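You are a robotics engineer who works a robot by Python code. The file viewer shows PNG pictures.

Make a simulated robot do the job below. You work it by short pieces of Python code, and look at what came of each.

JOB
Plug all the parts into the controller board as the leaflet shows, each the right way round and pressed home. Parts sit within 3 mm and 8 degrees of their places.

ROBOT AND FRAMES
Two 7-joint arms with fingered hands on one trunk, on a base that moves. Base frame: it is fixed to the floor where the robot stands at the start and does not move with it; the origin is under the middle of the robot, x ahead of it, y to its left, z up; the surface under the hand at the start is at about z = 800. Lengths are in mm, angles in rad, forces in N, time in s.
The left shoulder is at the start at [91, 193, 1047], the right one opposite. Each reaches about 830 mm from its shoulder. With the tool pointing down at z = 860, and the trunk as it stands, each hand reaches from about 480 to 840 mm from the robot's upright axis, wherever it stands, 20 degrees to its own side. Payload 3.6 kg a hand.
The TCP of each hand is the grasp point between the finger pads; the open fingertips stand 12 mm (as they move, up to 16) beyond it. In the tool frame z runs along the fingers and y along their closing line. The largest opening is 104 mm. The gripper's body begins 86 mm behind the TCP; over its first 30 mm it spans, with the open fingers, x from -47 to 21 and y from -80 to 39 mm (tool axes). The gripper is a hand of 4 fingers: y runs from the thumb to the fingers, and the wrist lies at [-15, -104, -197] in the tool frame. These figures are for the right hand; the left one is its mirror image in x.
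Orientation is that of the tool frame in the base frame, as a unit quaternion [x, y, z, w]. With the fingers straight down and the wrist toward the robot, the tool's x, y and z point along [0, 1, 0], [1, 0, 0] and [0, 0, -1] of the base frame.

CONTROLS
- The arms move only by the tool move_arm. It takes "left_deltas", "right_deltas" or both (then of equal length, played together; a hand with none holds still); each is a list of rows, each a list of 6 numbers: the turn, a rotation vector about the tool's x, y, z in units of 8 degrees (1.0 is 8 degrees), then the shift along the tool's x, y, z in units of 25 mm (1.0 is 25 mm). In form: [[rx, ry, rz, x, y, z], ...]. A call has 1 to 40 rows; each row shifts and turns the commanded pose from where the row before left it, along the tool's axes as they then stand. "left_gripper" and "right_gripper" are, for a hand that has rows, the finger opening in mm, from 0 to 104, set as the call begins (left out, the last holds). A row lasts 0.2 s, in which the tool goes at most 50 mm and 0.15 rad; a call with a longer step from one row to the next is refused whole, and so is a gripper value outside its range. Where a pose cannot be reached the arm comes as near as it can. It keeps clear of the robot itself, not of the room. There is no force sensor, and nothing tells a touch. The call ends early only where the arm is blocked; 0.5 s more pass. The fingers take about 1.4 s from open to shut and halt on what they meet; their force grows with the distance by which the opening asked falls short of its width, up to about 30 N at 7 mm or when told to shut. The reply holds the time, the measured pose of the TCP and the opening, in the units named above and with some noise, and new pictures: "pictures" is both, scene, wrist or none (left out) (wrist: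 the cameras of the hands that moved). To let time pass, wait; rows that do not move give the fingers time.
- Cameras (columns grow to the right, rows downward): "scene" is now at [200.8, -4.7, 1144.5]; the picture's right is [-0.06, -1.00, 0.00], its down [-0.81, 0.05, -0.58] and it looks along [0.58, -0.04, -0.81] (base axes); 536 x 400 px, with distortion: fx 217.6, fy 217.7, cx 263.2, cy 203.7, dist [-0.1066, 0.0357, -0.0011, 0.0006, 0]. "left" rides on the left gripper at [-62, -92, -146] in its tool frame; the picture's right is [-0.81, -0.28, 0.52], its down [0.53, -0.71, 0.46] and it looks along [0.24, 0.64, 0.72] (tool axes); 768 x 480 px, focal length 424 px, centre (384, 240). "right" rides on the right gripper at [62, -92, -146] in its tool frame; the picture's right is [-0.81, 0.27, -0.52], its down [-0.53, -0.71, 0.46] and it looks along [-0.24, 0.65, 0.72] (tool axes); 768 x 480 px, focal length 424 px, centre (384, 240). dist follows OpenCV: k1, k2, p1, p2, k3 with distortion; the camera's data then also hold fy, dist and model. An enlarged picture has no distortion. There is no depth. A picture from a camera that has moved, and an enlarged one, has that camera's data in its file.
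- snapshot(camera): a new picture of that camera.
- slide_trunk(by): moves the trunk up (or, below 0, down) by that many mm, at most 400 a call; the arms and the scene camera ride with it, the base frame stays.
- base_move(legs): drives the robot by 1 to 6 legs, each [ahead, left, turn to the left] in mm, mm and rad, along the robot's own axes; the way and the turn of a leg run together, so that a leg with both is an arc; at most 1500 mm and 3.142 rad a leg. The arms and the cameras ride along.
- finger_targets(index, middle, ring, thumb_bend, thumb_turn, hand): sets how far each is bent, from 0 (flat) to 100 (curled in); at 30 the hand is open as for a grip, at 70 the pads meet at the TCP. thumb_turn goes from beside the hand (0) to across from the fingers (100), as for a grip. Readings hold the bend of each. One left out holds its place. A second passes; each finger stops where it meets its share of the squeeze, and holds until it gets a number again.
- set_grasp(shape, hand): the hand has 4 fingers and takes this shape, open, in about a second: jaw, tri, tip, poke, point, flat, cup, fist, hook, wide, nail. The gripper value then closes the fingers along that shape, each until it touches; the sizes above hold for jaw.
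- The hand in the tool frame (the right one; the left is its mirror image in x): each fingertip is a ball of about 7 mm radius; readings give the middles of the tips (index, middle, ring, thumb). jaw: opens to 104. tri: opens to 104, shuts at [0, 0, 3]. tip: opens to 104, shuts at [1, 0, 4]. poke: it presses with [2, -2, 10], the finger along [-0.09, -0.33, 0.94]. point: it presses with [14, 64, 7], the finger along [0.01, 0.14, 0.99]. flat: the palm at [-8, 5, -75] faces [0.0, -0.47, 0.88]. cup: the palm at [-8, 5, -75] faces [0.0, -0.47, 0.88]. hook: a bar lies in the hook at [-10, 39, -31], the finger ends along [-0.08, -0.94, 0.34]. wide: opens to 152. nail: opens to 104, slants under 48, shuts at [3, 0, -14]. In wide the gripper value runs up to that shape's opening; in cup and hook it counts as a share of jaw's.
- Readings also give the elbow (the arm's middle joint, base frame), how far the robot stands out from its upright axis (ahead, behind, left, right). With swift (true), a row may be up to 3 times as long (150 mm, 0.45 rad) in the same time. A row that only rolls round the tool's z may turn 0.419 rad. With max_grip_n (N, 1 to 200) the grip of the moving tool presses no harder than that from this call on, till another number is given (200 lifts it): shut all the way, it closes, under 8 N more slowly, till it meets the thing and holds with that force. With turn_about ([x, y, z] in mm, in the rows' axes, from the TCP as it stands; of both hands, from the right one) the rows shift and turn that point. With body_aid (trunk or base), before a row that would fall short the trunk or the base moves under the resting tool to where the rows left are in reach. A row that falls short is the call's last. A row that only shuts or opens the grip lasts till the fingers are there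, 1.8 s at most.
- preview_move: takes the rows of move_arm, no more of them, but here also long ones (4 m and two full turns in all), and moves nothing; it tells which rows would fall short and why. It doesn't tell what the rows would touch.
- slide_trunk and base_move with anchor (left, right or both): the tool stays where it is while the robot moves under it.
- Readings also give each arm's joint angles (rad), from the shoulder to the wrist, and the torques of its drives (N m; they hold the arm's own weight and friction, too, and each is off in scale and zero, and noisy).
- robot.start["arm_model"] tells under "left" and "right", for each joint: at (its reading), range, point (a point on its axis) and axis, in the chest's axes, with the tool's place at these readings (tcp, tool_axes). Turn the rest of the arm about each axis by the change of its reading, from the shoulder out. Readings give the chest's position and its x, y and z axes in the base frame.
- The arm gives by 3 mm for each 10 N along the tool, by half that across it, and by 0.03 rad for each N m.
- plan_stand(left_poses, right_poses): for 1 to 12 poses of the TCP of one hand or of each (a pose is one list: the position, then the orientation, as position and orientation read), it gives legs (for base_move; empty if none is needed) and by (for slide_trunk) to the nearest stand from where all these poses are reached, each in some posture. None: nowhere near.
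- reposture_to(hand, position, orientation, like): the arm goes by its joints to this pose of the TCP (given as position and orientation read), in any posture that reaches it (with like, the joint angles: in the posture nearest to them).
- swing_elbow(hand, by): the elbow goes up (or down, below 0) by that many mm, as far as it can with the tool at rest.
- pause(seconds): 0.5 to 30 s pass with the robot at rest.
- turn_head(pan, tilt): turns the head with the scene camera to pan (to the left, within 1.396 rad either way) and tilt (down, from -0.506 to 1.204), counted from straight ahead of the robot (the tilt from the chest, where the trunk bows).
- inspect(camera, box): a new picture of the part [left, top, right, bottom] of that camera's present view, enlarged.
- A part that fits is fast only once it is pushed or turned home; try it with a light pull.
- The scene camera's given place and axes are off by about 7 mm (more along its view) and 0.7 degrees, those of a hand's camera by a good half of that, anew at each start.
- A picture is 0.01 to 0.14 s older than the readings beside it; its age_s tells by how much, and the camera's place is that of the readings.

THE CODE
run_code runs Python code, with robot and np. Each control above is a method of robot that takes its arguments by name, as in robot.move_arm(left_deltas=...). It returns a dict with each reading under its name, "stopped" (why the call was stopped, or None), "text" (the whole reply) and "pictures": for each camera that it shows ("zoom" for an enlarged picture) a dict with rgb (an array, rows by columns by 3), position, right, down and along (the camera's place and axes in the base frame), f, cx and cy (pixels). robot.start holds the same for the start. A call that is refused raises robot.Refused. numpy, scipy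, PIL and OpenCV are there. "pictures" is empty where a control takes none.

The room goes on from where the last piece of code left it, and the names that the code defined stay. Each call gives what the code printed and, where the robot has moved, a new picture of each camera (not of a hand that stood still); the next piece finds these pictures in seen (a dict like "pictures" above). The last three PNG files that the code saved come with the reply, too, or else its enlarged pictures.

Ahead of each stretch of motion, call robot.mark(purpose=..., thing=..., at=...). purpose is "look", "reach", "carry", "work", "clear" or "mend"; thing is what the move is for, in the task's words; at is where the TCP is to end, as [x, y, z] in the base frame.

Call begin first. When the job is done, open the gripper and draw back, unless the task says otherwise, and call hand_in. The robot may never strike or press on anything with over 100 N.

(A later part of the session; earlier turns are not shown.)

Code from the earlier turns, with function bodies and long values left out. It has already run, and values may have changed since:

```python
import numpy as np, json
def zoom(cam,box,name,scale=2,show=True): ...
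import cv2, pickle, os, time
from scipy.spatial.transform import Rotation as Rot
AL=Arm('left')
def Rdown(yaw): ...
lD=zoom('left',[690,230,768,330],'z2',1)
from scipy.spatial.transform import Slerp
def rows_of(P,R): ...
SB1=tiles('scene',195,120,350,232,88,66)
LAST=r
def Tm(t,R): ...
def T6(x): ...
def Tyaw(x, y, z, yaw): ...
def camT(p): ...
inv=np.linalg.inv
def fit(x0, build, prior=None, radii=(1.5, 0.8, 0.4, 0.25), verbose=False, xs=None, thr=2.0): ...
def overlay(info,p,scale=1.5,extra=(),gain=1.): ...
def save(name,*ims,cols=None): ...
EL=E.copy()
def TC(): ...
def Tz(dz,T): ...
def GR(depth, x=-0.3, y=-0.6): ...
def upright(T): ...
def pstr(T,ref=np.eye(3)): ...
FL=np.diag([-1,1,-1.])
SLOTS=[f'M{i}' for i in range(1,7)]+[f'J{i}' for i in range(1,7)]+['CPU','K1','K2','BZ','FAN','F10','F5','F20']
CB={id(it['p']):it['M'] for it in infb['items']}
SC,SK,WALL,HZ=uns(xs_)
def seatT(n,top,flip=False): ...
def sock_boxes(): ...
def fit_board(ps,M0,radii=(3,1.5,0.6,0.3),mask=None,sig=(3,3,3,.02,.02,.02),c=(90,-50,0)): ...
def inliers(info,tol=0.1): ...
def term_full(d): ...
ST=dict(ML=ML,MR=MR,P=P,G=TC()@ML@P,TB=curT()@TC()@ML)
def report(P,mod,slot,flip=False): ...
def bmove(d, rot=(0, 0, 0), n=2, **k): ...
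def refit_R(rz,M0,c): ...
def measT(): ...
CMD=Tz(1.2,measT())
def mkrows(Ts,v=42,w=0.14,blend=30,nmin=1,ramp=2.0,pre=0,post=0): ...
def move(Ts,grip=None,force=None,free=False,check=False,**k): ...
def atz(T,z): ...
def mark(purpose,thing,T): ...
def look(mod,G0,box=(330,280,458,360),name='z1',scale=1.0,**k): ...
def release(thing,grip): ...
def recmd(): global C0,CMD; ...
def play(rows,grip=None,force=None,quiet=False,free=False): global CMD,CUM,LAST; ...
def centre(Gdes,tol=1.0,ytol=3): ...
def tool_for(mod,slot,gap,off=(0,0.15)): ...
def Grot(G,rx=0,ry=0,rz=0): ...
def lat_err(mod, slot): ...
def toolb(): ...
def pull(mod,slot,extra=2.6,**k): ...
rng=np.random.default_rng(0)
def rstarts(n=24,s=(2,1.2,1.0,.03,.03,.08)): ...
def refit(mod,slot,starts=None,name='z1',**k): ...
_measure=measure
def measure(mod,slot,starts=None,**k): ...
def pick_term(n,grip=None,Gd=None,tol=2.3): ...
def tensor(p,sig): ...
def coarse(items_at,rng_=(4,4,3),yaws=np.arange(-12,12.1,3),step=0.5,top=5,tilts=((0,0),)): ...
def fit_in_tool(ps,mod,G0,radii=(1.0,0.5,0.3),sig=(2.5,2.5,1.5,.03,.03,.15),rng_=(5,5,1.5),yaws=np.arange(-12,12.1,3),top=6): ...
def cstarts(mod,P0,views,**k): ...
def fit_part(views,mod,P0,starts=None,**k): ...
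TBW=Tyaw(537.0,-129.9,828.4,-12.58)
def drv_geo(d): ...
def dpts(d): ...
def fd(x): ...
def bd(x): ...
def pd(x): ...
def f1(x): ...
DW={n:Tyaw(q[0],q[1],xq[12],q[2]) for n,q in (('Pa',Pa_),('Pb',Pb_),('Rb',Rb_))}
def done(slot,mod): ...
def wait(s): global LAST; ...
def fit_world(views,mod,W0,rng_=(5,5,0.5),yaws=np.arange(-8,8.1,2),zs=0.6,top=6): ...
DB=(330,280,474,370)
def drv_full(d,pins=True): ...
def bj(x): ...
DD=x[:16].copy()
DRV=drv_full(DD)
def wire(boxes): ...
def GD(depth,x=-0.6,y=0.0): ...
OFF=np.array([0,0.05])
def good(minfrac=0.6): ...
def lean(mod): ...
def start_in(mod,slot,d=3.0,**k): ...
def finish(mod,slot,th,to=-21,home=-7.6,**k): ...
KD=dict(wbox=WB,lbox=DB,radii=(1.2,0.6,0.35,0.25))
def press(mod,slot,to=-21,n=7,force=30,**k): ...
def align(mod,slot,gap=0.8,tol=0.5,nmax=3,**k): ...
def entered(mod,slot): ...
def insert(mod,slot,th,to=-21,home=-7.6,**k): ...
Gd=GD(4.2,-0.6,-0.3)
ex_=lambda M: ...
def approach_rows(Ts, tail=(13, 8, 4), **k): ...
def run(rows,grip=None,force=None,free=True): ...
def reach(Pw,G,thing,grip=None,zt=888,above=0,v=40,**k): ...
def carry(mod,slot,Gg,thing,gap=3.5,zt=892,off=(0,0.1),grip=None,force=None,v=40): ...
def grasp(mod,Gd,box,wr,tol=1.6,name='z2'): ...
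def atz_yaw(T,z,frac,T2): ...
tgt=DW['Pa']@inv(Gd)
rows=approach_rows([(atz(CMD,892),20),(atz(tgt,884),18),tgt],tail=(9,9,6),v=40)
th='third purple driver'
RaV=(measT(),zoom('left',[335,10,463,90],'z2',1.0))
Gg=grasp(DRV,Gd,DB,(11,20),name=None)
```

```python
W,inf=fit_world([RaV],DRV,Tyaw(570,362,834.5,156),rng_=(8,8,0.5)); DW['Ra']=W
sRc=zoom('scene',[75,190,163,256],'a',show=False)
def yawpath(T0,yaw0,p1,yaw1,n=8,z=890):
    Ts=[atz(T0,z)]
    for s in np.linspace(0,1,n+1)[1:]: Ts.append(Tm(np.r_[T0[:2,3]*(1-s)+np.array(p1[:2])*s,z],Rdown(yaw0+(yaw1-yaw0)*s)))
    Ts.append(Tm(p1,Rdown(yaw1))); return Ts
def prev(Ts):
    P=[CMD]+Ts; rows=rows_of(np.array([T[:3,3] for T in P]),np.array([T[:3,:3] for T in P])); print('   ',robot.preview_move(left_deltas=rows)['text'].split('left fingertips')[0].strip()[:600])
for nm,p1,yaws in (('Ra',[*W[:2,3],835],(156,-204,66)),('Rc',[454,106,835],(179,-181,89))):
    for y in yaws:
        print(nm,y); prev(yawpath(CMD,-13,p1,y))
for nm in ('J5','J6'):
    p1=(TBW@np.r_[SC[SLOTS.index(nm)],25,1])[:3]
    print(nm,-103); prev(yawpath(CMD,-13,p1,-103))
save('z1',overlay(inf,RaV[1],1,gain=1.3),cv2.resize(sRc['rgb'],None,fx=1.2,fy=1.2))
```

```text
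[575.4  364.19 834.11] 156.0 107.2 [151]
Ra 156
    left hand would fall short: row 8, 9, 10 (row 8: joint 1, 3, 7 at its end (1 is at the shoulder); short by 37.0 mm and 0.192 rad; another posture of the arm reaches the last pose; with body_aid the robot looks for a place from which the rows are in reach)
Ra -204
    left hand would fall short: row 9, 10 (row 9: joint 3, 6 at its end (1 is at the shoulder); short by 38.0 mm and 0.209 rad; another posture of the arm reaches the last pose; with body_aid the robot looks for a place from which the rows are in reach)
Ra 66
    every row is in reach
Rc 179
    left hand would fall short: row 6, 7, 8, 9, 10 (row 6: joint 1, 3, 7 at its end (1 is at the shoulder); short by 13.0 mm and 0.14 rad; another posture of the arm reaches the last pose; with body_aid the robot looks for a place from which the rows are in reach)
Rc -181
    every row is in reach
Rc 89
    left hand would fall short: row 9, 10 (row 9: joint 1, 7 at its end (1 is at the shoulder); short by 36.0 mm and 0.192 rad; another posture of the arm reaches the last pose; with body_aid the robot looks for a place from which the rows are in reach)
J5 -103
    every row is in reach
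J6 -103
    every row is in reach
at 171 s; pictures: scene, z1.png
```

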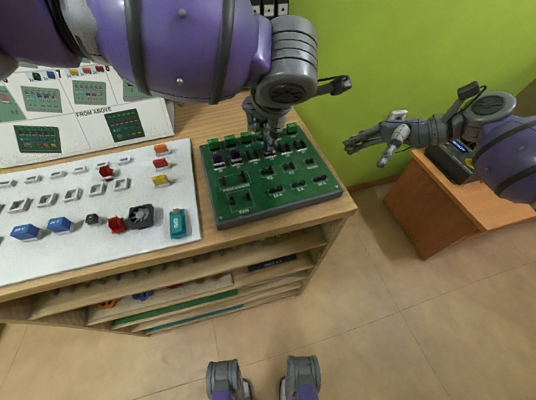

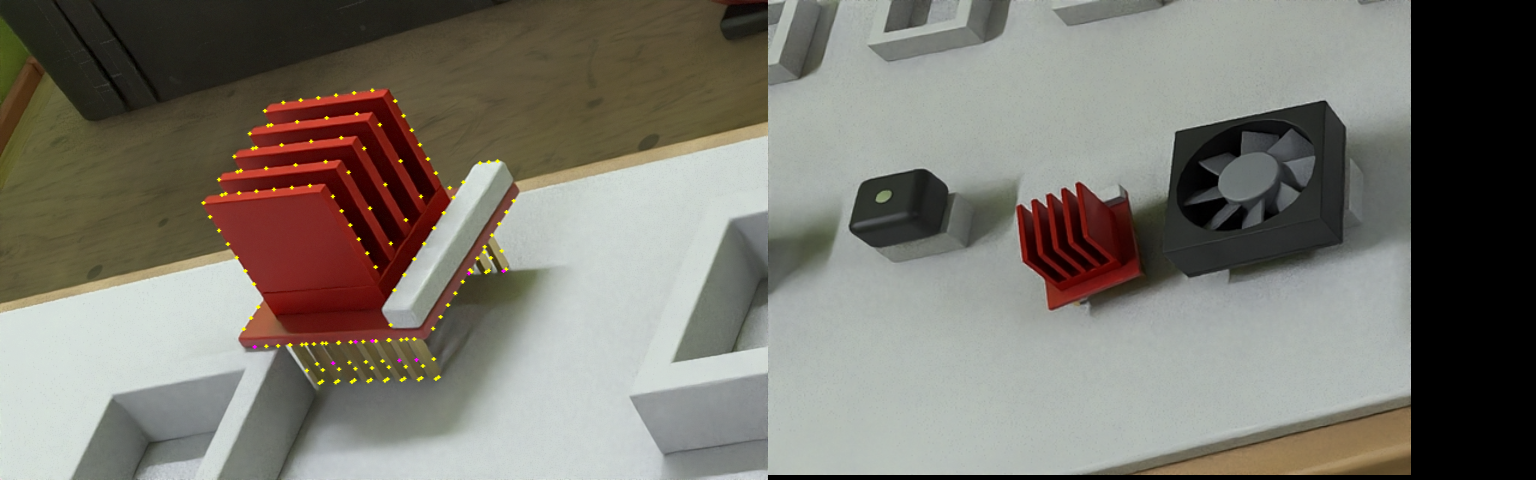

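```python
Cp=np.array(LAST['chest position']); CR=np.array(LAST['chest axes']).T; U,_,Vt=np.linalg.svd(CR); CR=U@Vt
def sols(T,Cp=Cp,CR=CR,n=60):
    out=[]
    for i in range(n):
        q,e,ps=AL.ik(CR.T@(T[:3,3]-Cp),CR.T@T[:3,:3],rng.uniform(AL.rng[:,0],AL.rng[:,1]),it=80,m=0.02)
        if e<1: out.append(np.r_[q,Cp+CR@ps[3]])
    return np.array(out)
S_=sols(Tm([575,364,835],Rdown(156)))
print(S_[np.lexsort((S_[:,9],S_[:,5]>0))].round(2))
print(LAST['left_joint angles'])
```

```text
[[   1.9     0.15    1.22    1.24   -1.82   -1.99    1.69  449.55  123.93  969.77]
 [   1.9     0.15    1.22    1.24   -1.82   -1.99    1.69  449.56  123.93  969.78]
 [   1.92    0.14    1.25    1.24   -1.85   -1.97    1.7   450.31  121.64  974.84]
 [   1.92    0.14    1.26    1.24   -1.86   -1.96    1.7   450.57  120.59  976.96]
 [   1.93    0.14    1.26    1.24   -1.86   -1.95    1.7   450.62  120.01  977.76]
 [   1.93    0.14    1.27    1.24   -1.87   -1.95    1.7   450.79  120.    978.52]
 [   2.01    0.11    1.38    1.24   -1.98   -1.86    1.74  453.15  112.43 1000.39]
 [   2.04    0.11    1.41    1.24   -2.01   -1.84    1.75  453.66  111.13 1006.15]
 [   2.1     0.1     1.5     1.24   -2.09   -1.78    1.78  454.73  108.45 1021.99]
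 [   2.15    0.1     1.57    1.24   -2.15   -1.74    1.81  455.33  107.49 1035.35]
 [   2.43    0.16    1.97    1.24   -2.56   -1.51    2.03  453.66  125.22 1111.03]
 [  -0.19    2.2     0.1     1.24    2.22   -1.69    2.98  405.65  347.08 1156.07]
 [  -0.18    2.2     0.09    1.24    2.23   -1.69    2.97  405.94  345.95 1156.98]
 [  -0.18    2.22    0.06    1.24    2.26   -1.67    2.96  407.01  341.41 1160.7 ]
 [  -0.19    2.37   -0.15    1.24    2.45   -1.56    2.85  414.85  309.11 1179.07]
 [  -0.24    2.51   -0.34    1.24    2.67   -1.48    2.72  423.4   272.3  1188.68]
 [  -0.25    2.54   -0.37    1.24    2.72   -1.46    2.69  425.2   264.3  1189.46]
 [   1.89    0.15    1.22    1.24    1.32    1.99   -1.45  449.51  123.88  969.66]
 [   1.91    0.14    1.23    1.24    1.31    1.97   -1.45  449.94  122.49  972.56]
 [   1.93    0.13    1.27    1.24    1.27    1.95   -1.44  450.88  119.53  979.38]
 [   1.95    0.13    1.29    1.24    1.25    1.93   -1.43  451.25  117.97  982.75]
 [   2.2     0.1     1.65    1.24    0.91    1.69   -1.3   455.72  107.9  1050.64]
 [   2.32    0.12    1.81    1.24    0.74    1.59   -1.21  455.38  113.75 1082.78]
 [   2.33    0.12    1.82    1.24    0.73    1.59   -1.21  455.34  114.35 1084.45]
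 [   2.68    1.22   -2.34    1.24   -1.32    1.99   -0.02  393.49  392.05 1090.29]
 [  -0.46    1.92    0.8     1.24   -1.32    1.99   -0.02  393.49  392.03 1090.32]
 [  -0.45    1.93    0.79    1.24   -1.32    1.98   -0.02  393.45  391.81 1091.6 ]
 [   2.36    0.13    1.87    1.24    0.68    1.56   -1.18  454.91  117.28 1093.3 ]
 [  -0.44    1.93    0.76    1.24   -1.31    1.97   -0.02  393.85  390.93 1093.42]
 [  -0.44    1.93    0.76    1.24   -1.31    1.97   -0.02  393.86  390.9  1093.48]
 [   2.71    1.21   -2.39    1.24   -1.3     1.97   -0.02  393.96  390.57 1094.37]
 [   2.73    1.2    -2.43    1.24   -1.29    1.96   -0.03  394.11  389.68 1097.29]
 [   2.78    1.18   -2.51    1.24   -1.25    1.93   -0.04  395.16  386.55 1104.08]
 [   2.79    1.17   -2.54    1.24   -1.24    1.92   -0.04  395.45  385.52 1106.36]
 [   2.79    1.17   -2.54    1.24   -1.24    1.92   -0.04  395.46  385.5  1106.39]
 [  -0.23    2.08    0.31    1.24   -1.08    1.8    -0.1   400.13  368.36 1134.2 ]
 [   2.65    0.29    2.28    1.24    0.2     1.41   -0.87  445.84  167.11 1160.38]
 [  -0.22    2.46   -0.27    1.24   -0.55    1.5    -0.37  420.17  286.13 1186.4 ]
 [  -0.25    2.54   -0.38    1.24   -0.42    1.46   -0.45  425.35  263.54 1189.55]]
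[2.482, 0.187, -1.909, 1.712, 1.18, -1.398, 1.868]
at 171 s; pictures: none, as the robot has not moved
```

```python
def prev2(seq):
    P=[CMD]+seq; rows=rows_of(np.array([T[:3,3] for T in P]),np.array([T[:3,:3] for T in P])); print('   ',len(rows),robot.preview_move(left_deltas=rows)['text'].split('left fingertips')[0].strip()[:400])
A_=yawpath(CMD,-13,[575,364,835],-24,n=3)
for nm in ('J3','J5'):
    p1=(TBW@np.r_[SC[SLOTS.index(nm)],25,1])[:3]
    print(nm,-193); prev2(A_+yawpath(A_[-1],-24,p1,-193,n=10)+[Tm(p1-[0,0,14],Rdown(-193))])
    S_=sols(Tm(p1,Rdown(167)),n=50); 
    if len(S_): S_=S_[(S_[:,5]<0)&(S_[:,2]<0)]; print(S_[np.argsort(S_[:,9])].round(2))
```

```text
J3 -193
    18 every row is in reach
[[   2.19   -0.07   -1.58    0.51    2.09   -1.99   -2.2   406.42    7.66 1049.09]
 [   2.19   -0.07   -1.58    0.51    2.09   -1.99   -2.2   406.35    7.57 1049.14]
 [   2.22   -0.07   -1.69    0.51    2.19   -1.96   -2.22  405.97    7.14 1054.19]
 [   2.24   -0.08   -1.78    0.51    2.27   -1.94   -2.24  405.15    6.23 1058.7 ]
 [   2.28   -0.08   -1.92    0.51    2.41   -1.91   -2.27  404.3     5.63 1065.93]
 [   2.34   -0.12   -2.21    0.51    2.68   -1.87   -2.34  399.05    0.35 1078.2 ]]
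J5 -193
    18 left hand would fall short: row 16, 17, 18 (row 16: joint 6 at its end (1 is at the shoulder); short by 41.0 mm and 0.175 rad; no clear posture reaches the last pose from here; it does with the base 100.0 mm ahead and 0.0 to the left; it does with the tool turned by [-0.122, -0.506, 0.0] rad about the base axes; with body_aid the robot looks for a place from which the rows are in reach)
at 171 s; pictures: scene
```

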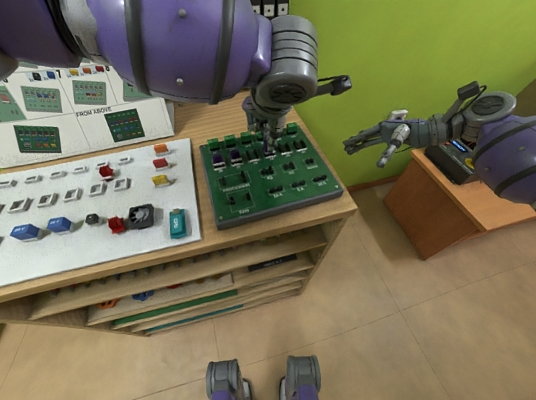

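```python
RZ=Tm([0,0,0],np.diag([-1,-1,1.]))
Gr=GR(4.2,-0.6,-0.3+DD[6])@RZ
done('J4',DRV); release(th,33)
th='first red driver'
reach(DW['Ra'],Gr,th,zt=892)
G=look(DRV,inv(measT())@DW['Ra'],box=DB,name='z1')
```

```text
t 177.3 rows 22 stop None pos [575.1 364.7 832.1] act-cmd [ 0.5 -0.6 -1.6] [-0.08 -0.13 -0.09] w 33.9 tips [0.0, 24.1, 4.7] [0.6, -25.1, 3.2] tq [0.24, -6.87, 6.84]
 part in tool [ 0.12 -1.12 -2.24] rot [ -2.94   0.03 179.91] n [89] 0.43 inl 68.4 world [574.14 365.22 834.35] rot [-1.21  1.61 65.87]
at 177 s; pictures: scene, left, z1.png
```

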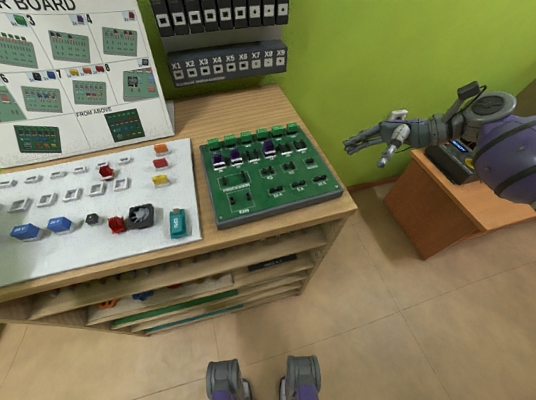

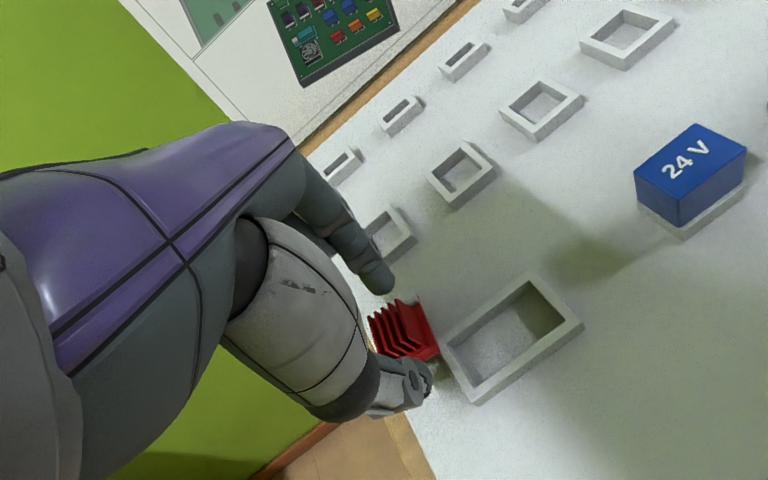

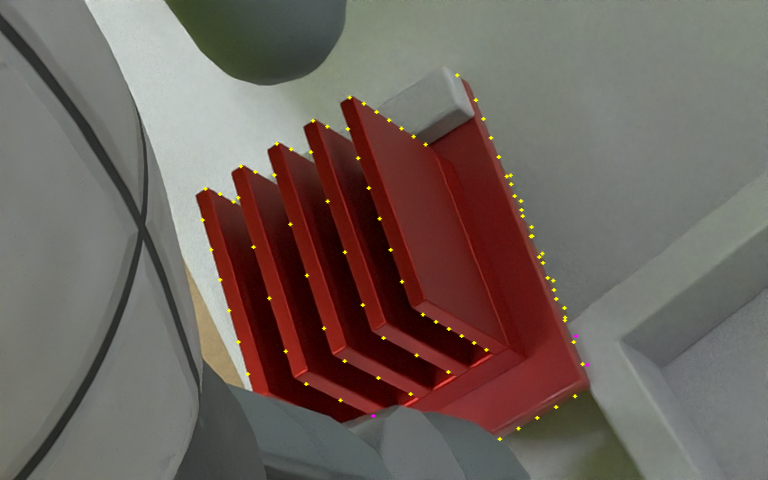

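```python
RelV=[(measT(),zoom('left',[615,110,768,250],'a',show=False))]
def grasp(mod,Gd,box,wr,tol=1.6,name=None,rev=False,rx=-1.7):
    centre(Gd,tol=tol,ytol=4); play([[0]*6],grip=0,force=7)
    G=look(mod,ST['G'],box=box,name=name); assert wr[0]<LAST['left_gripper_width']<wr[1]
    Gn=G@RZ if rev else G
    yw=np.degrees(Rot.from_matrix(FL.T@Gn[:3,:3]).as_rotvec()[2])
    Gg=Grot(GR(7.0,G[0,3]-0.3,G[1,3]+0.4),rx,0,0.6*yw-0.2); Gg[2,3]=G[2,3]+0.2
    return Gg@RZ if rev else Gg
Gg=grasp(DRV,Gr,DB,(10,20),rev=True)
carry(DRV,'J3',Gg,th+' to J3',gap=4,grip=0,force=20,zt=899)
print(LAST['left_joint angles'])
KD['wbox']=(340,100,768,480)
e=_measure(DRV,'J3','grid',**KD)
```

```text
t 178.0 rows 2 stop None pos [574.8 365.7 834.8] act-cmd [ 1.6 -0.9  0. ] [-0.03 -0.17 -0.05] w 33.9 tips [0.0, 24.1, 4.7] [0.6, -25.1, 3.2] tq [0.01, -7.02, 6.97]
t 179.3 rows 1 stop None pos [574.6 365.6 834.6] act-cmd [ 1.5 -1.  -0.2] [-0.04 -0.12 -0.03] w 16.2 tips [0.4, 14.8, 3.8] [0.4, -15.5, 3.2] tq [0.15, -7.48, 6.89]
 part in tool [-1.98  1.28 -0.49] rot [ -0.46   1.88 178.36] n [79] 0.58 inl 58.6 world [575.   363.31 835.07] rot [ 0.71  0.89 64.33]
t 185.6 rows 28 stop None pos [ 476.5 -192.9  863.9] act-cmd [-0.1  0.3 -0.1] [-0.1  -0.24  0.16] w 12.5 tips [-0.3, 14.6, 4.0] [-0.3, -12.8, 2.9] tq [18.92, 0.33, 1.41]
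[2.309, -0.188, -2.272, 0.314, 2.754, -1.983, -2.361]
 L [447, 55] 0.9 R [105] 0.56 part [74, 95] 0.64 inl [128.6, 85.6, 80.4] | in tool [-2.82  2.26 -0.08] rot [ -1.69   3.85 179.88] | tool [ 76.8  -46.32  37.11] rot [  0.01  -2.39 178.58]
 pin tips vs slots [[0.19, 0.21, 3.55], [0.19, 0.6, 3.22]] rot [0.91 1.11 1.32]
at 186 s; pictures: scene, left, z1.png
```

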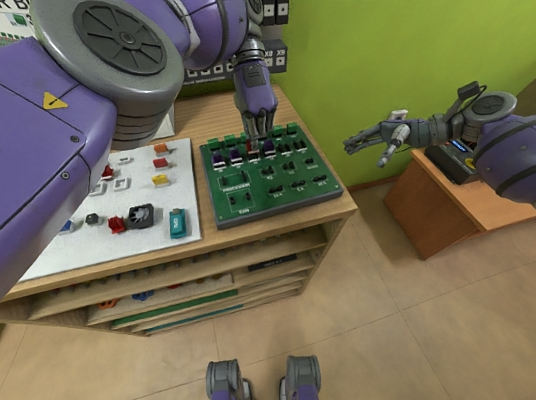

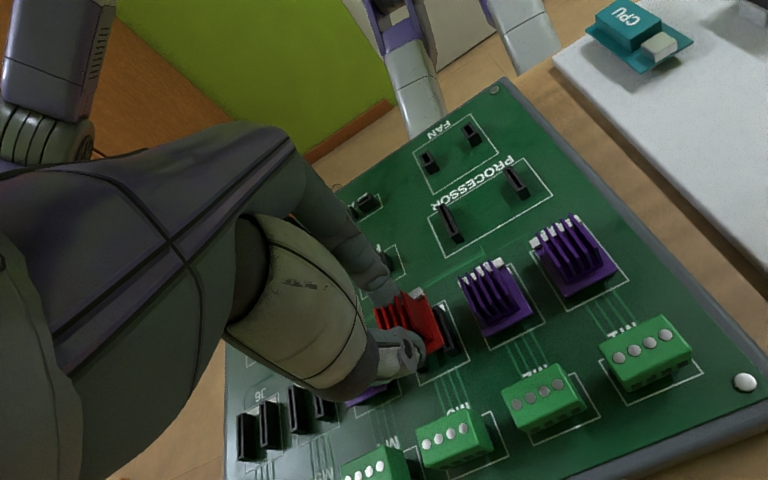

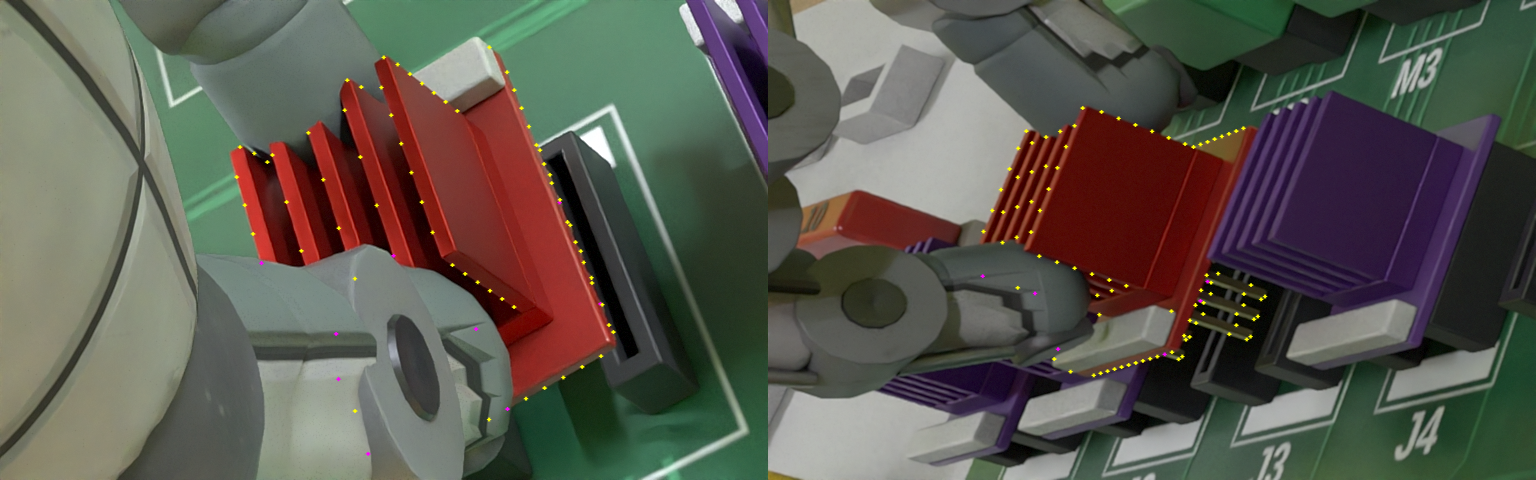

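```python
CpuV=[(measT(),zoom('left',[575,0,703,80],'a',show=False))]
def tool_for(mod,slot,gap,off=(0,0.15),keep_rx=None):
    Pt=seatT(slot,HZ+mod['H']+mod['pin']+gap); Pt[:2,3]+=off
    krx=ST.get('keep_rx',0) if keep_rx is None else keep_rx
    if krx:
        tip=Tm([0,0,-mod['H']-mod['pin']],np.eye(3)); Pt=Pt@tip@T6(np.r_[0,0,0,np.radians(krx),0,0])@inv(tip)
    Tb=inv(TC()@ST['ML']); return CMD@inv(Tb)@Pt@inv(ST['P'])@Tb
ST['keep_rx']=0.9
tg=tool_for(DRV,'J3',0.8,OFF); prev2([tg,Tz(-11,tg),Tz(-22,tg)])
txt=robot.preview_move(left_deltas=mkrows([tg,Tz(-22,tg)]))['text']
if 'every row' in txt: ok=insert(DRV,'J3',th,**KD)
```

```text
3 every row is in reach
t 186.3 rows 2 stop None pos [ 476.8 -191.3  861.1] act-cmd [ 0.5  1.2 -0.4] [0.1  0.11 0.14] w 12.5 tips [-0.3, 14.6, 4.0] [-0.3, -12.8, 2.9] tq [19.18, 0.9, 1.43]
 L [427, 48] 0.82 R [110] 0.55 part [73, 90] 0.62 inl [125.0, 80.6, 73.9] | in tool [-2.9   2.25 -0.13] rot [   0.1   -3.8 -179.9] | tool [ 75.78 -47.16  34.56] rot [ -1.51  -2.92 179.9 ]
 pin tips vs slots [[-0.06, -0.52, 0.71], [-0.07, -0.47, 0.97]] rot [ 0.56 -0.89  0.15]
t 186.9 rows 1 stop None pos [ 476.6 -193.1  860.3] act-cmd [ 0.  -0.  -0.9] [-0.14  0.    0.05] w 12.5 tips [-0.3, 14.6, 4.0] [-2.7, -13.1, 2.7] tq [19.35, 1.14, 0.91]
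 L [437, 57] 0.87 R [119] 0.63 part [68, 89] 0.95 inl [99.7, 73.9, 64.9] | in tool [-2.88  2.34 -0.13] rot [   2.51   -3.57 -179.3 ] | tool [ 77.43 -46.44  34.45] rot [   0.6     2.16 -179.76]
 pin tips vs slots [[0.65, 0.23, 0.93], [0.65, 0.35, 0.57]] rot [0.9  1.23 0.41]
 part [85, 88] 0.66 inl [126.8, 126.8, 126.7, 126.7] | in tool [-2.93  2.23 -0.19] rot [   4.68   -3.45 -179.23]
 pin tips vs slots [[-0.02, 0.3, 1.21], [-0.03, 0.43, 0.44]] rot [0.83 2.61 0.42]
t 187.7 rows 2 stop None pos [ 476.8 -191.6  861.8] act-cmd [0.3 0.2 0.7] [-0.26 -0.13  0.2 ] w 12.5 tips [-0.3, 14.6, 4.0] [-2.7, -13.1, 2.7] tq [18.96, -0.05, 2.08]
 L [447, 56] 0.87 R [97] 0.57 part [74, 96] 0.65 inl [127.7, 127.6, 127.1] | in tool [-2.95  2.37  0.17] rot [   2.12   -3.54 -178.86] | tool [ 76.18 -47.13  35.79] rot [   4.56    1.81 -179.34]
 pin tips vs slots [[0.58, -0.41, 1.42], [0.57, -0.25, 1.88]] rot [ 1.09 -1.55  0.55]
not aligned
at 188 s; pictures: scene, z1.png
```

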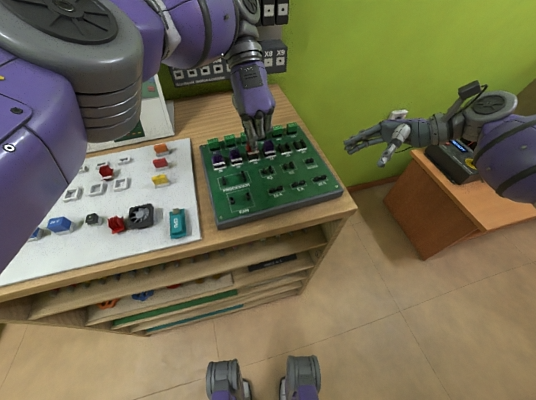

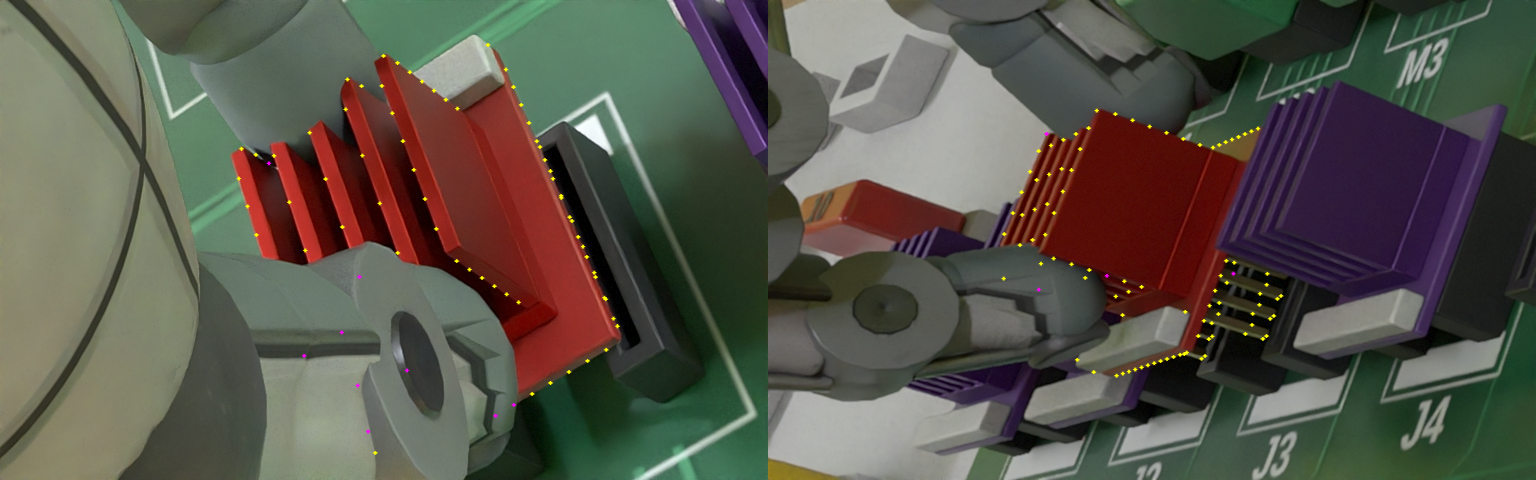

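```python
def align(mod,slot,gap=0.7,nmax=3,vt=0.65,**k):
    for i in range(nmax+1):
        e=ST['e']; d=np.abs(e[:,:2].mean(0)-OFF); gp=e[:,2].min(); rv=np.degrees(np.abs(Rot.from_matrix(ST['P'][:3,:3]).as_rotvec()))
        if d[0]<0.35 and d[1]<vt and gp<1.8 and rv[0]<1.5 and rv[1]<2.8 and rv[2]<1.3: return True
        if i==nmax: return False
        g_=gap if d.max()<1.5 else gap+0.4
        if i>0: g_=min(max(gp-0.3,0.55),g_)
        G0=ST['G'].copy(); move([tool_for(mod,slot,g_,OFF)],v=3,w=0.07,ramp=1,nmin=2); measure(mod,slot,**k)
        D=inv(G0)@ST['G']
        if np.degrees(abs(Rot.from_matrix(D[:3,:3]).as_rotvec()[2]))>3 and lat_err(mod,slot)>0.5: print('part moved in the pinch'); return False
def start_in(mod,slot,d=3.0,**k):
    e=ST['e']; gp=e[:,2].mean(); ST['z0']=toolb()[2,3]-gp; ST['cz']=-d
    c=(OFF-e[:,:2].mean(0))*0.8; c[0]-=0.6*lean(mod); ST['uv0']=toolb()[:2,3]+c; Rb=toolb()[:3,:3]; dz=-gp-d
    play([np.r_[0,0,0,Rb.T@np.r_[c*a,dz*b]/25].tolist() for a,b in ((1,0.15),(0,0.4),(0,0.45))]); return measure(mod,slot,**k)
ok=insert(DRV,'J3',th,**KD)
```

```text
t 188.3 rows 2 stop None pos [ 476.1 -192.3  861.1] act-cmd [-0.8 -0.2  1.1] [-0.44  0.01 -0.09] w 12.5 tips [-0.3, 14.6, 4.0] [-1.0, -13.3, 3.1] tq [18.66, 0.43, 1.66]
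 L [430, 49] 0.85 R [122] 0.63 part [83, 88] 0.6 inl [126.9, 71.7, 69.9] | in tool [-2.76  2.25 -0.08] rot [   3.89   -3.96 -179.79] | tool [ 76.51 -47.33  34.32] rot [   2.56    2.14 -178.65]
 pin tips vs slots [[-0.01, -0.14, 0.63], [-0.01, -0.49, 0.38]] rot [ 1.18  0.81 -1.19]
t 189.2 rows 3 stop None pos [ 476.9 -192.3  858.7] act-cmd [-0.3 -0.3  2.2] [-0.41 -0.06 -0.01] w 12.6 tips [-0.3, 14.6, 4.0] [-1.0, -13.3, 3.1] tq [16.96, 0.42, 1.41]
 L [423, 36] 0.84 R [119] 0.79 part [68, 73] 0.92 inl [97.3, 71.6, 70.5] | in tool [-2.62  2.28 -0.31] rot [   3.56   -2.81 -179.76] | tool [ 76.31 -46.79  31.71] rot [   2.43    2.2  -178.61]
 pin tips vs slots [[-0.02, 0.02, -1.77], [-0.02, -0.33, -1.97]] rot [ 0.4   0.69 -1.19]
 part [67, 80] 0.67 inl [113.2, 113.2, 113.2, 97.5] | in tool [-2.74  2.25 -0.63] rot [   3.21   -2.92 -179.87]
 pin tips vs slots [[-0.05, 0.1, -1.48], [-0.05, -0.28, -1.62]] rot [ 0.47  0.46 -1.29]
t 191.0 rows 7 stop None pos [ 476.3 -191.6  850.3] act-cmd [-1.   0.1 11.8] [-0.14 -0.01  0.24] w 13.1 tips [-0.3, 13.6, 3.2] [-1.0, -13.3, 3.1] tq [4.66, -0.59, -1.63]
 L [381, 40] 0.8 R [119] 0.74 part [66, 57] 0.68 inl [93.0, 92.9, 92.6] | in tool [-2.27  1.67 -2.24] rot [   2.2    -2.24 -179.81] | tool [ 75.67 -47.04  23.8 ] rot [   2.11    2.31 -178.84]
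 pin tips vs slots [[-0.05, 0.16, -7.84], [-0.05, -0.12, -7.86]] rot [-0.04  0.04 -0.97]
 deflection 11.0
t 191.9 rows 3 stop None pos [ 476.9 -191.   852. ] act-cmd [-0.4  0.7 -0.1] [ 0.2  -0.02 -0.03] w 13.0 tips [-0.1, 13.8, 2.5] [-1.0, -13.3, 3.1] tq [19.88, 0.75, 2.33]
 L [381, 38] 0.76 R [130] 0.75 part [61, 55] 0.72 inl [90.3, 80.2, 77.7] | in tool [-2.12  2.16 -0.79] rot [   1.73   -2.37 -179.66] | tool [ 75.49 -46.51  25.23] rot [   1.66    2.52 -178.7 ]
 pin tips vs slots [[-0.04, 0.16, -7.83], [-0.05, -0.13, -7.84]] rot [-0.1   0.03 -0.96]
 pull: deflection -1.2 part rose 0.01
HOME
at 192 s; pictures: scene, left, z1.png
```

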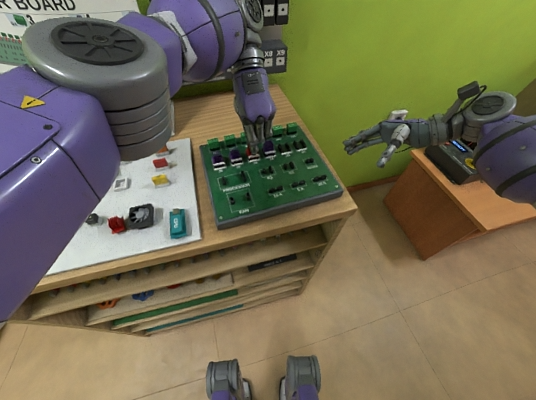

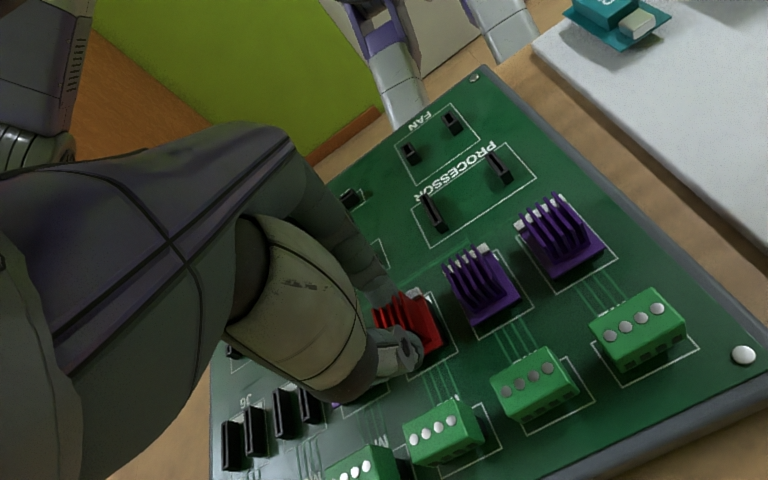

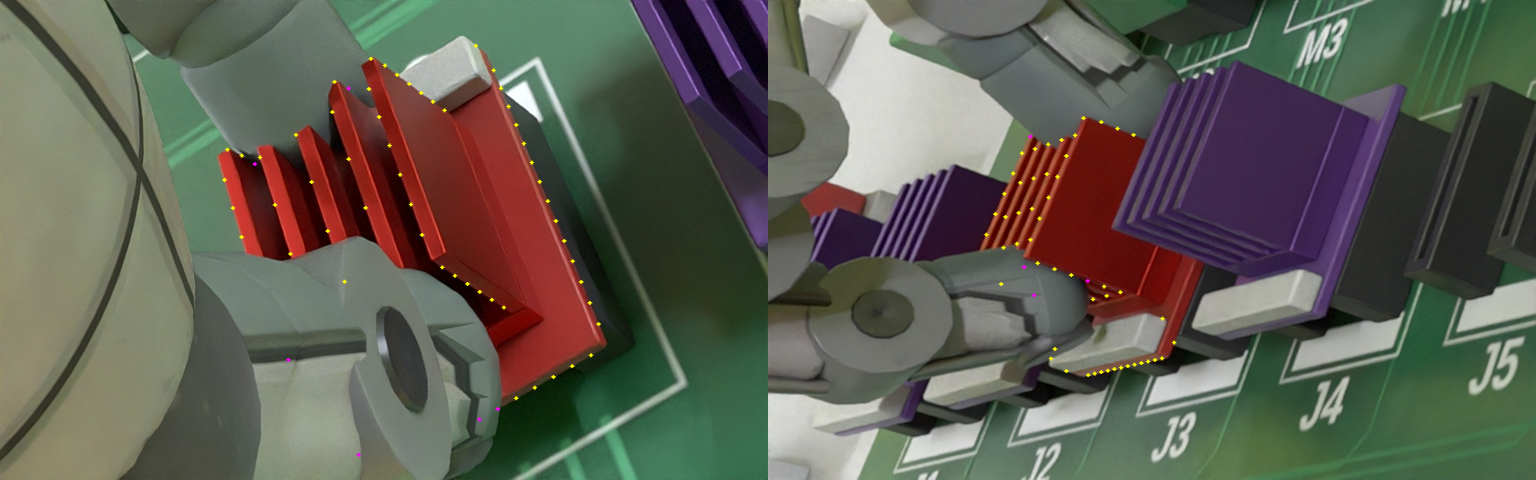

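```python
ST['keep_rx']=0
def fit_world_c(views,mod,W0,rng_=(5,5,0.5),yaws=np.arange(-8,8.1,2),zs=0.6,top=6):
    # views: (camera-in-base, picture)
    def b(x): return [dict(p=p,m=mod['m'],boxes=mod['boxes'],M=inv(C)@W0@T6(x)) for C,p in views]
    R=[]
    for st in coarse(b,rng_,yaws,top=top):
        x,sd,info=fit(st,b,lambda x:x/np.array([5,5,zs,.005,.005,.2]),radii=(1.0,0.5,0.3),xs=np.array([1,1,1,.05,.05,.05])); R.append((inliers(info),x,info))
    sc,x,info=max(R,key=lambda a:a[0]); W=upright(W0@T6(x)); print(W[:3,3],round(np.degrees(np.arctan2(W[1,1],W[0,1])),1),round(sc,1),info['n']); return W,info
MS,sd,iS=fit_board(SB1,CB[id(SB1[0])],radii=(1,0.5,0.3)); CS=TBW@inv(MS)
W1,i1=fit_world_c([(CS,sRc)],DRV,Tyaw(454,106,834.3,179),rng_=(6,6,0.5),zs=0.3)
W2,i2=fit_world_c([(camT(lD)@T6(EL),lD)],DRV,Tyaw(454,106,834.3,179),rng_=(6,6,0.5),zs=0.3)
save('z2',overlay(i1,sRc,1.2,gain=1.3),overlay(i2,lD,1,gain=1.3))
assert np.linalg.norm(W1[:2,3]-W2[:2,3])<4
DW['Rc']=W1.copy(); DW['Rc'][:2,3]=(W1[:2,3]+W2[:2,3])/2
done('J3',DRV); release(th,33)
th='second red driver'; Gd=GD(3.8,-0.6,-0.3)
reach(DW['Rc'],Gd,th,zt=893)
G=look(DRV,inv(measT())@DW['Rc'],box=DB,name='z1')
```

```text
[453.63 101.88 833.9 ] 178.0 85.1 [115]
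[456.8  107.63 834.35] 178.1 72.0 [91]
Traceback (most recent call last):
  File "code96", line 14, in <module>
    assert np.linalg.norm(W1[:2,3]-W2[:2,3])<4
           ^^^^^^^^^^^^^^^^^^^^^^^^^^^^^^^^^^^
AssertionError
at 192 s; pictures: z2.png
```

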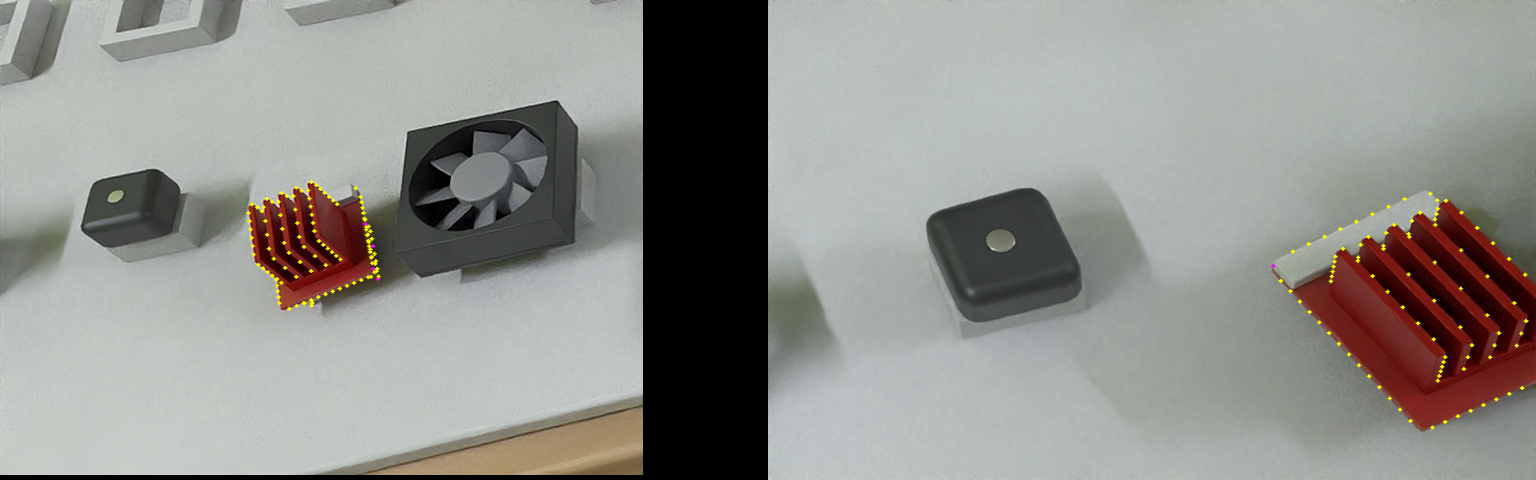

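```python
DW['Rc']=W1.copy(); DW['Rc'][:2,3]=[454.6,103.6]; DW['Rc'][2,3]=834.3
def reach(Pw,G,thing,grip=None,zt=888,above=0,v=40,**k):
    tgt=Tz(above,Pw@inv(G)); mark('reach',thing,Pw@inv(G))
    run(approach_rows([(atz(CMD,zt),20),(atz(tgt,max(zt-6,tgt[2,3]+(40 if not above else 24))),18 if not above else 12),tgt],tail=(9,9,6) if not above else (6,4),v=v),grip); return tgt
def descend(Gd):
    Pw=CMD@ST['G']; Pw=upright(Pw); tgt=Pw@inv(Gd); tgt[2,3]+=0.5
    hh=CMD[2,3]-tgt[2,3]; move([(Tz(hh-4,tgt),3),tgt],v=6,w=0.06,ramp=1.5,free=True); ST['G']=Gd.copy()
done('J3',DRV); release(th,33)
th='second red driver'; Gd=GD(4.2,-0.6,-0.3)
reach(DW['Rc'],Gd,th,zt=893,above=18)
G=look(DRV,inv(measT())@DW['Rc'],box=(350,285,494,385),name='z1',rng_=(6,6,1.5))
```

```text
t 196.5 rows 13 stop None pos [452.2 103.2 850.6] act-cmd [-0.6  0.2 -1.3] [-0.08  0.01 -0.16] w 35.0 tips [-0.6, 23.9, 4.5] [0.0, -25.1, 3.0] tq [11.6, -2.56, 5.81]
 part in tool [-1.93  0.05 19.24] rot [-0.32 -0.79 -0.52] n [85] 1.12 inl 52.4 world [452.23 105.15 831.41] rot [ 0.3  -0.81 87.34]
at 197 s; pictures: scene, left, z1.png
```

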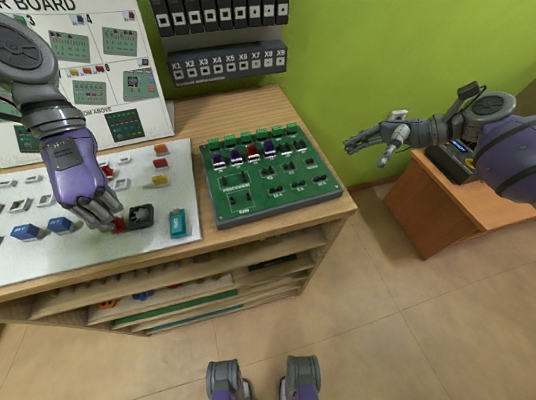

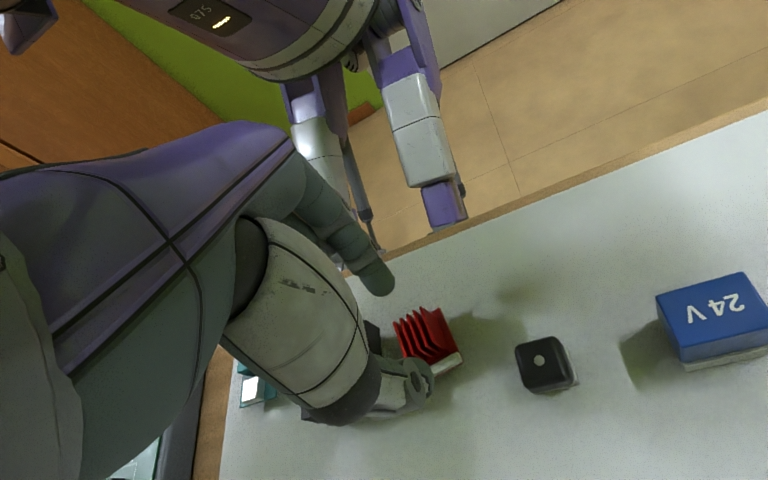

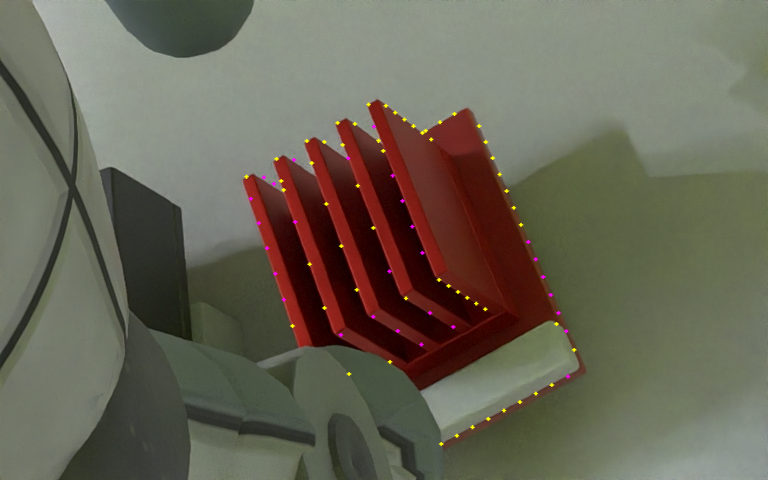

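```python
def look_up(mod,W0,box,name='z1',p=None,rng_=(6,6,0.5),yaws=np.arange(-6,6.1,1.5)):
    p=p or zoom('left',box,'a',show=False); G0=inv(measT())@W0
    G,sd,inf=fit_in_tool([p],mod,G0,sig=(4,4,0.5,.006,.006,.15),rng_=rng_,yaws=yaws,top=12,radii=(0.7,0.4,0.25))
    print(' part in tool',pstr(G,FL),'n',inf['n'],round(inf['rms'],2),'inl',round(inliers(inf),1),'world',pstr(measT()@G)); ST['G']=G; ST['lp']=p
    if name: save(name,overlay(inf,p,1,gain=1.4))
    return G
G=look_up(DRV,DW['Rc'],None,p=ST['lp'],name='z2')
BzV=[(measT(),zoom('left',[485,320,613,400],'a',show=False))]; RelV.append((measT(),zoom('left',[630,255,768,385],'a',show=False)))
descend(Gd)
G=look_up(DRV,measT()@Gd,DB,name='z3',rng_=(3,3,1.5))
Gg=grasp(DRV,Gd,DB,(10,20),tol=2.0)
carry(DRV,'J5',Gg,th+' to J5',gap=3.5,grip=0,force=20,zt=899)
KD['wbox']=(320,230,720,480)
e=measure(DRV,'J5','grid',**KD)
```

```text
part in tool [-2.95 -1.73 16.42] rot [-0.14 -0.06  0.12] n [88] 0.41 inl 70.2 world [454.06 106.11 834.22] rot [-0.12 -0.09 87.98]
t 197.9 rows 5 stop None pos [452.4 105.9 835. ] act-cmd [-0.4  0.5 -0.2] [-0.25 -0.08  0.2 ] w 35.0 tips [-0.6, 23.9, 4.5] [0.0, -25.1, 3.0] tq [11.0, -3.3, 5.85]
 part in tool [-0.82 -2.31  0.52] rot [-0.15 -0.1  -0.39] n [92] 0.41 inl 77.3 world [454.71 106.68 834.49] rot [-0.3  -0.07 87.94]
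t 199.6 rows 1 stop None pos [452.4 105.9 835. ] act-cmd [-0.2  0.4 -0.1] [-0.22 -0.08  0.18] w 14.7 tips [-0.6, 12.5, 4.2] [-0.4, -18.0, 3.6] tq [11.2, -2.86, 6.08]
 part in tool [-0.88 -3.6   0.28] rot [-0.46 -0.45 -2.05] n [71] 0.58 inl 51.0 world [456.07 106.71 834.77] rot [-0.29 -0.6  86.28]
t 205.6 rows 28 stop None pos [ 465.3 -262.5  864.1] act-cmd [ 2.6 -0.7 -0.4] [ 0.1   0.07 -0.1 ] w 10.9 tips [-0.6, 12.5, 4.2] [-1.1, -15.1, 3.7] tq [15.83, 1.51, 5.87]
 L [305, 54] 0.61 R [168] 0.86 part [73, 124] 0.55 inl [152.2, 152.1, 124.1] | in tool [-1.13 -3.09  0.79] rot [-1.48 -0.37  0.85] | tool [145.05 -43.19  37.47] rot [-1.79 -0.03 -1.4 ]
 pin tips vs slots [[-0.33, 2.27, 2.65], [-0.35, 2.93, 2.77]] rot [ 0.31 -0.43  2.25]
at 206 s; pictures: scene, left, z2.png, z3.png, z1.png
```

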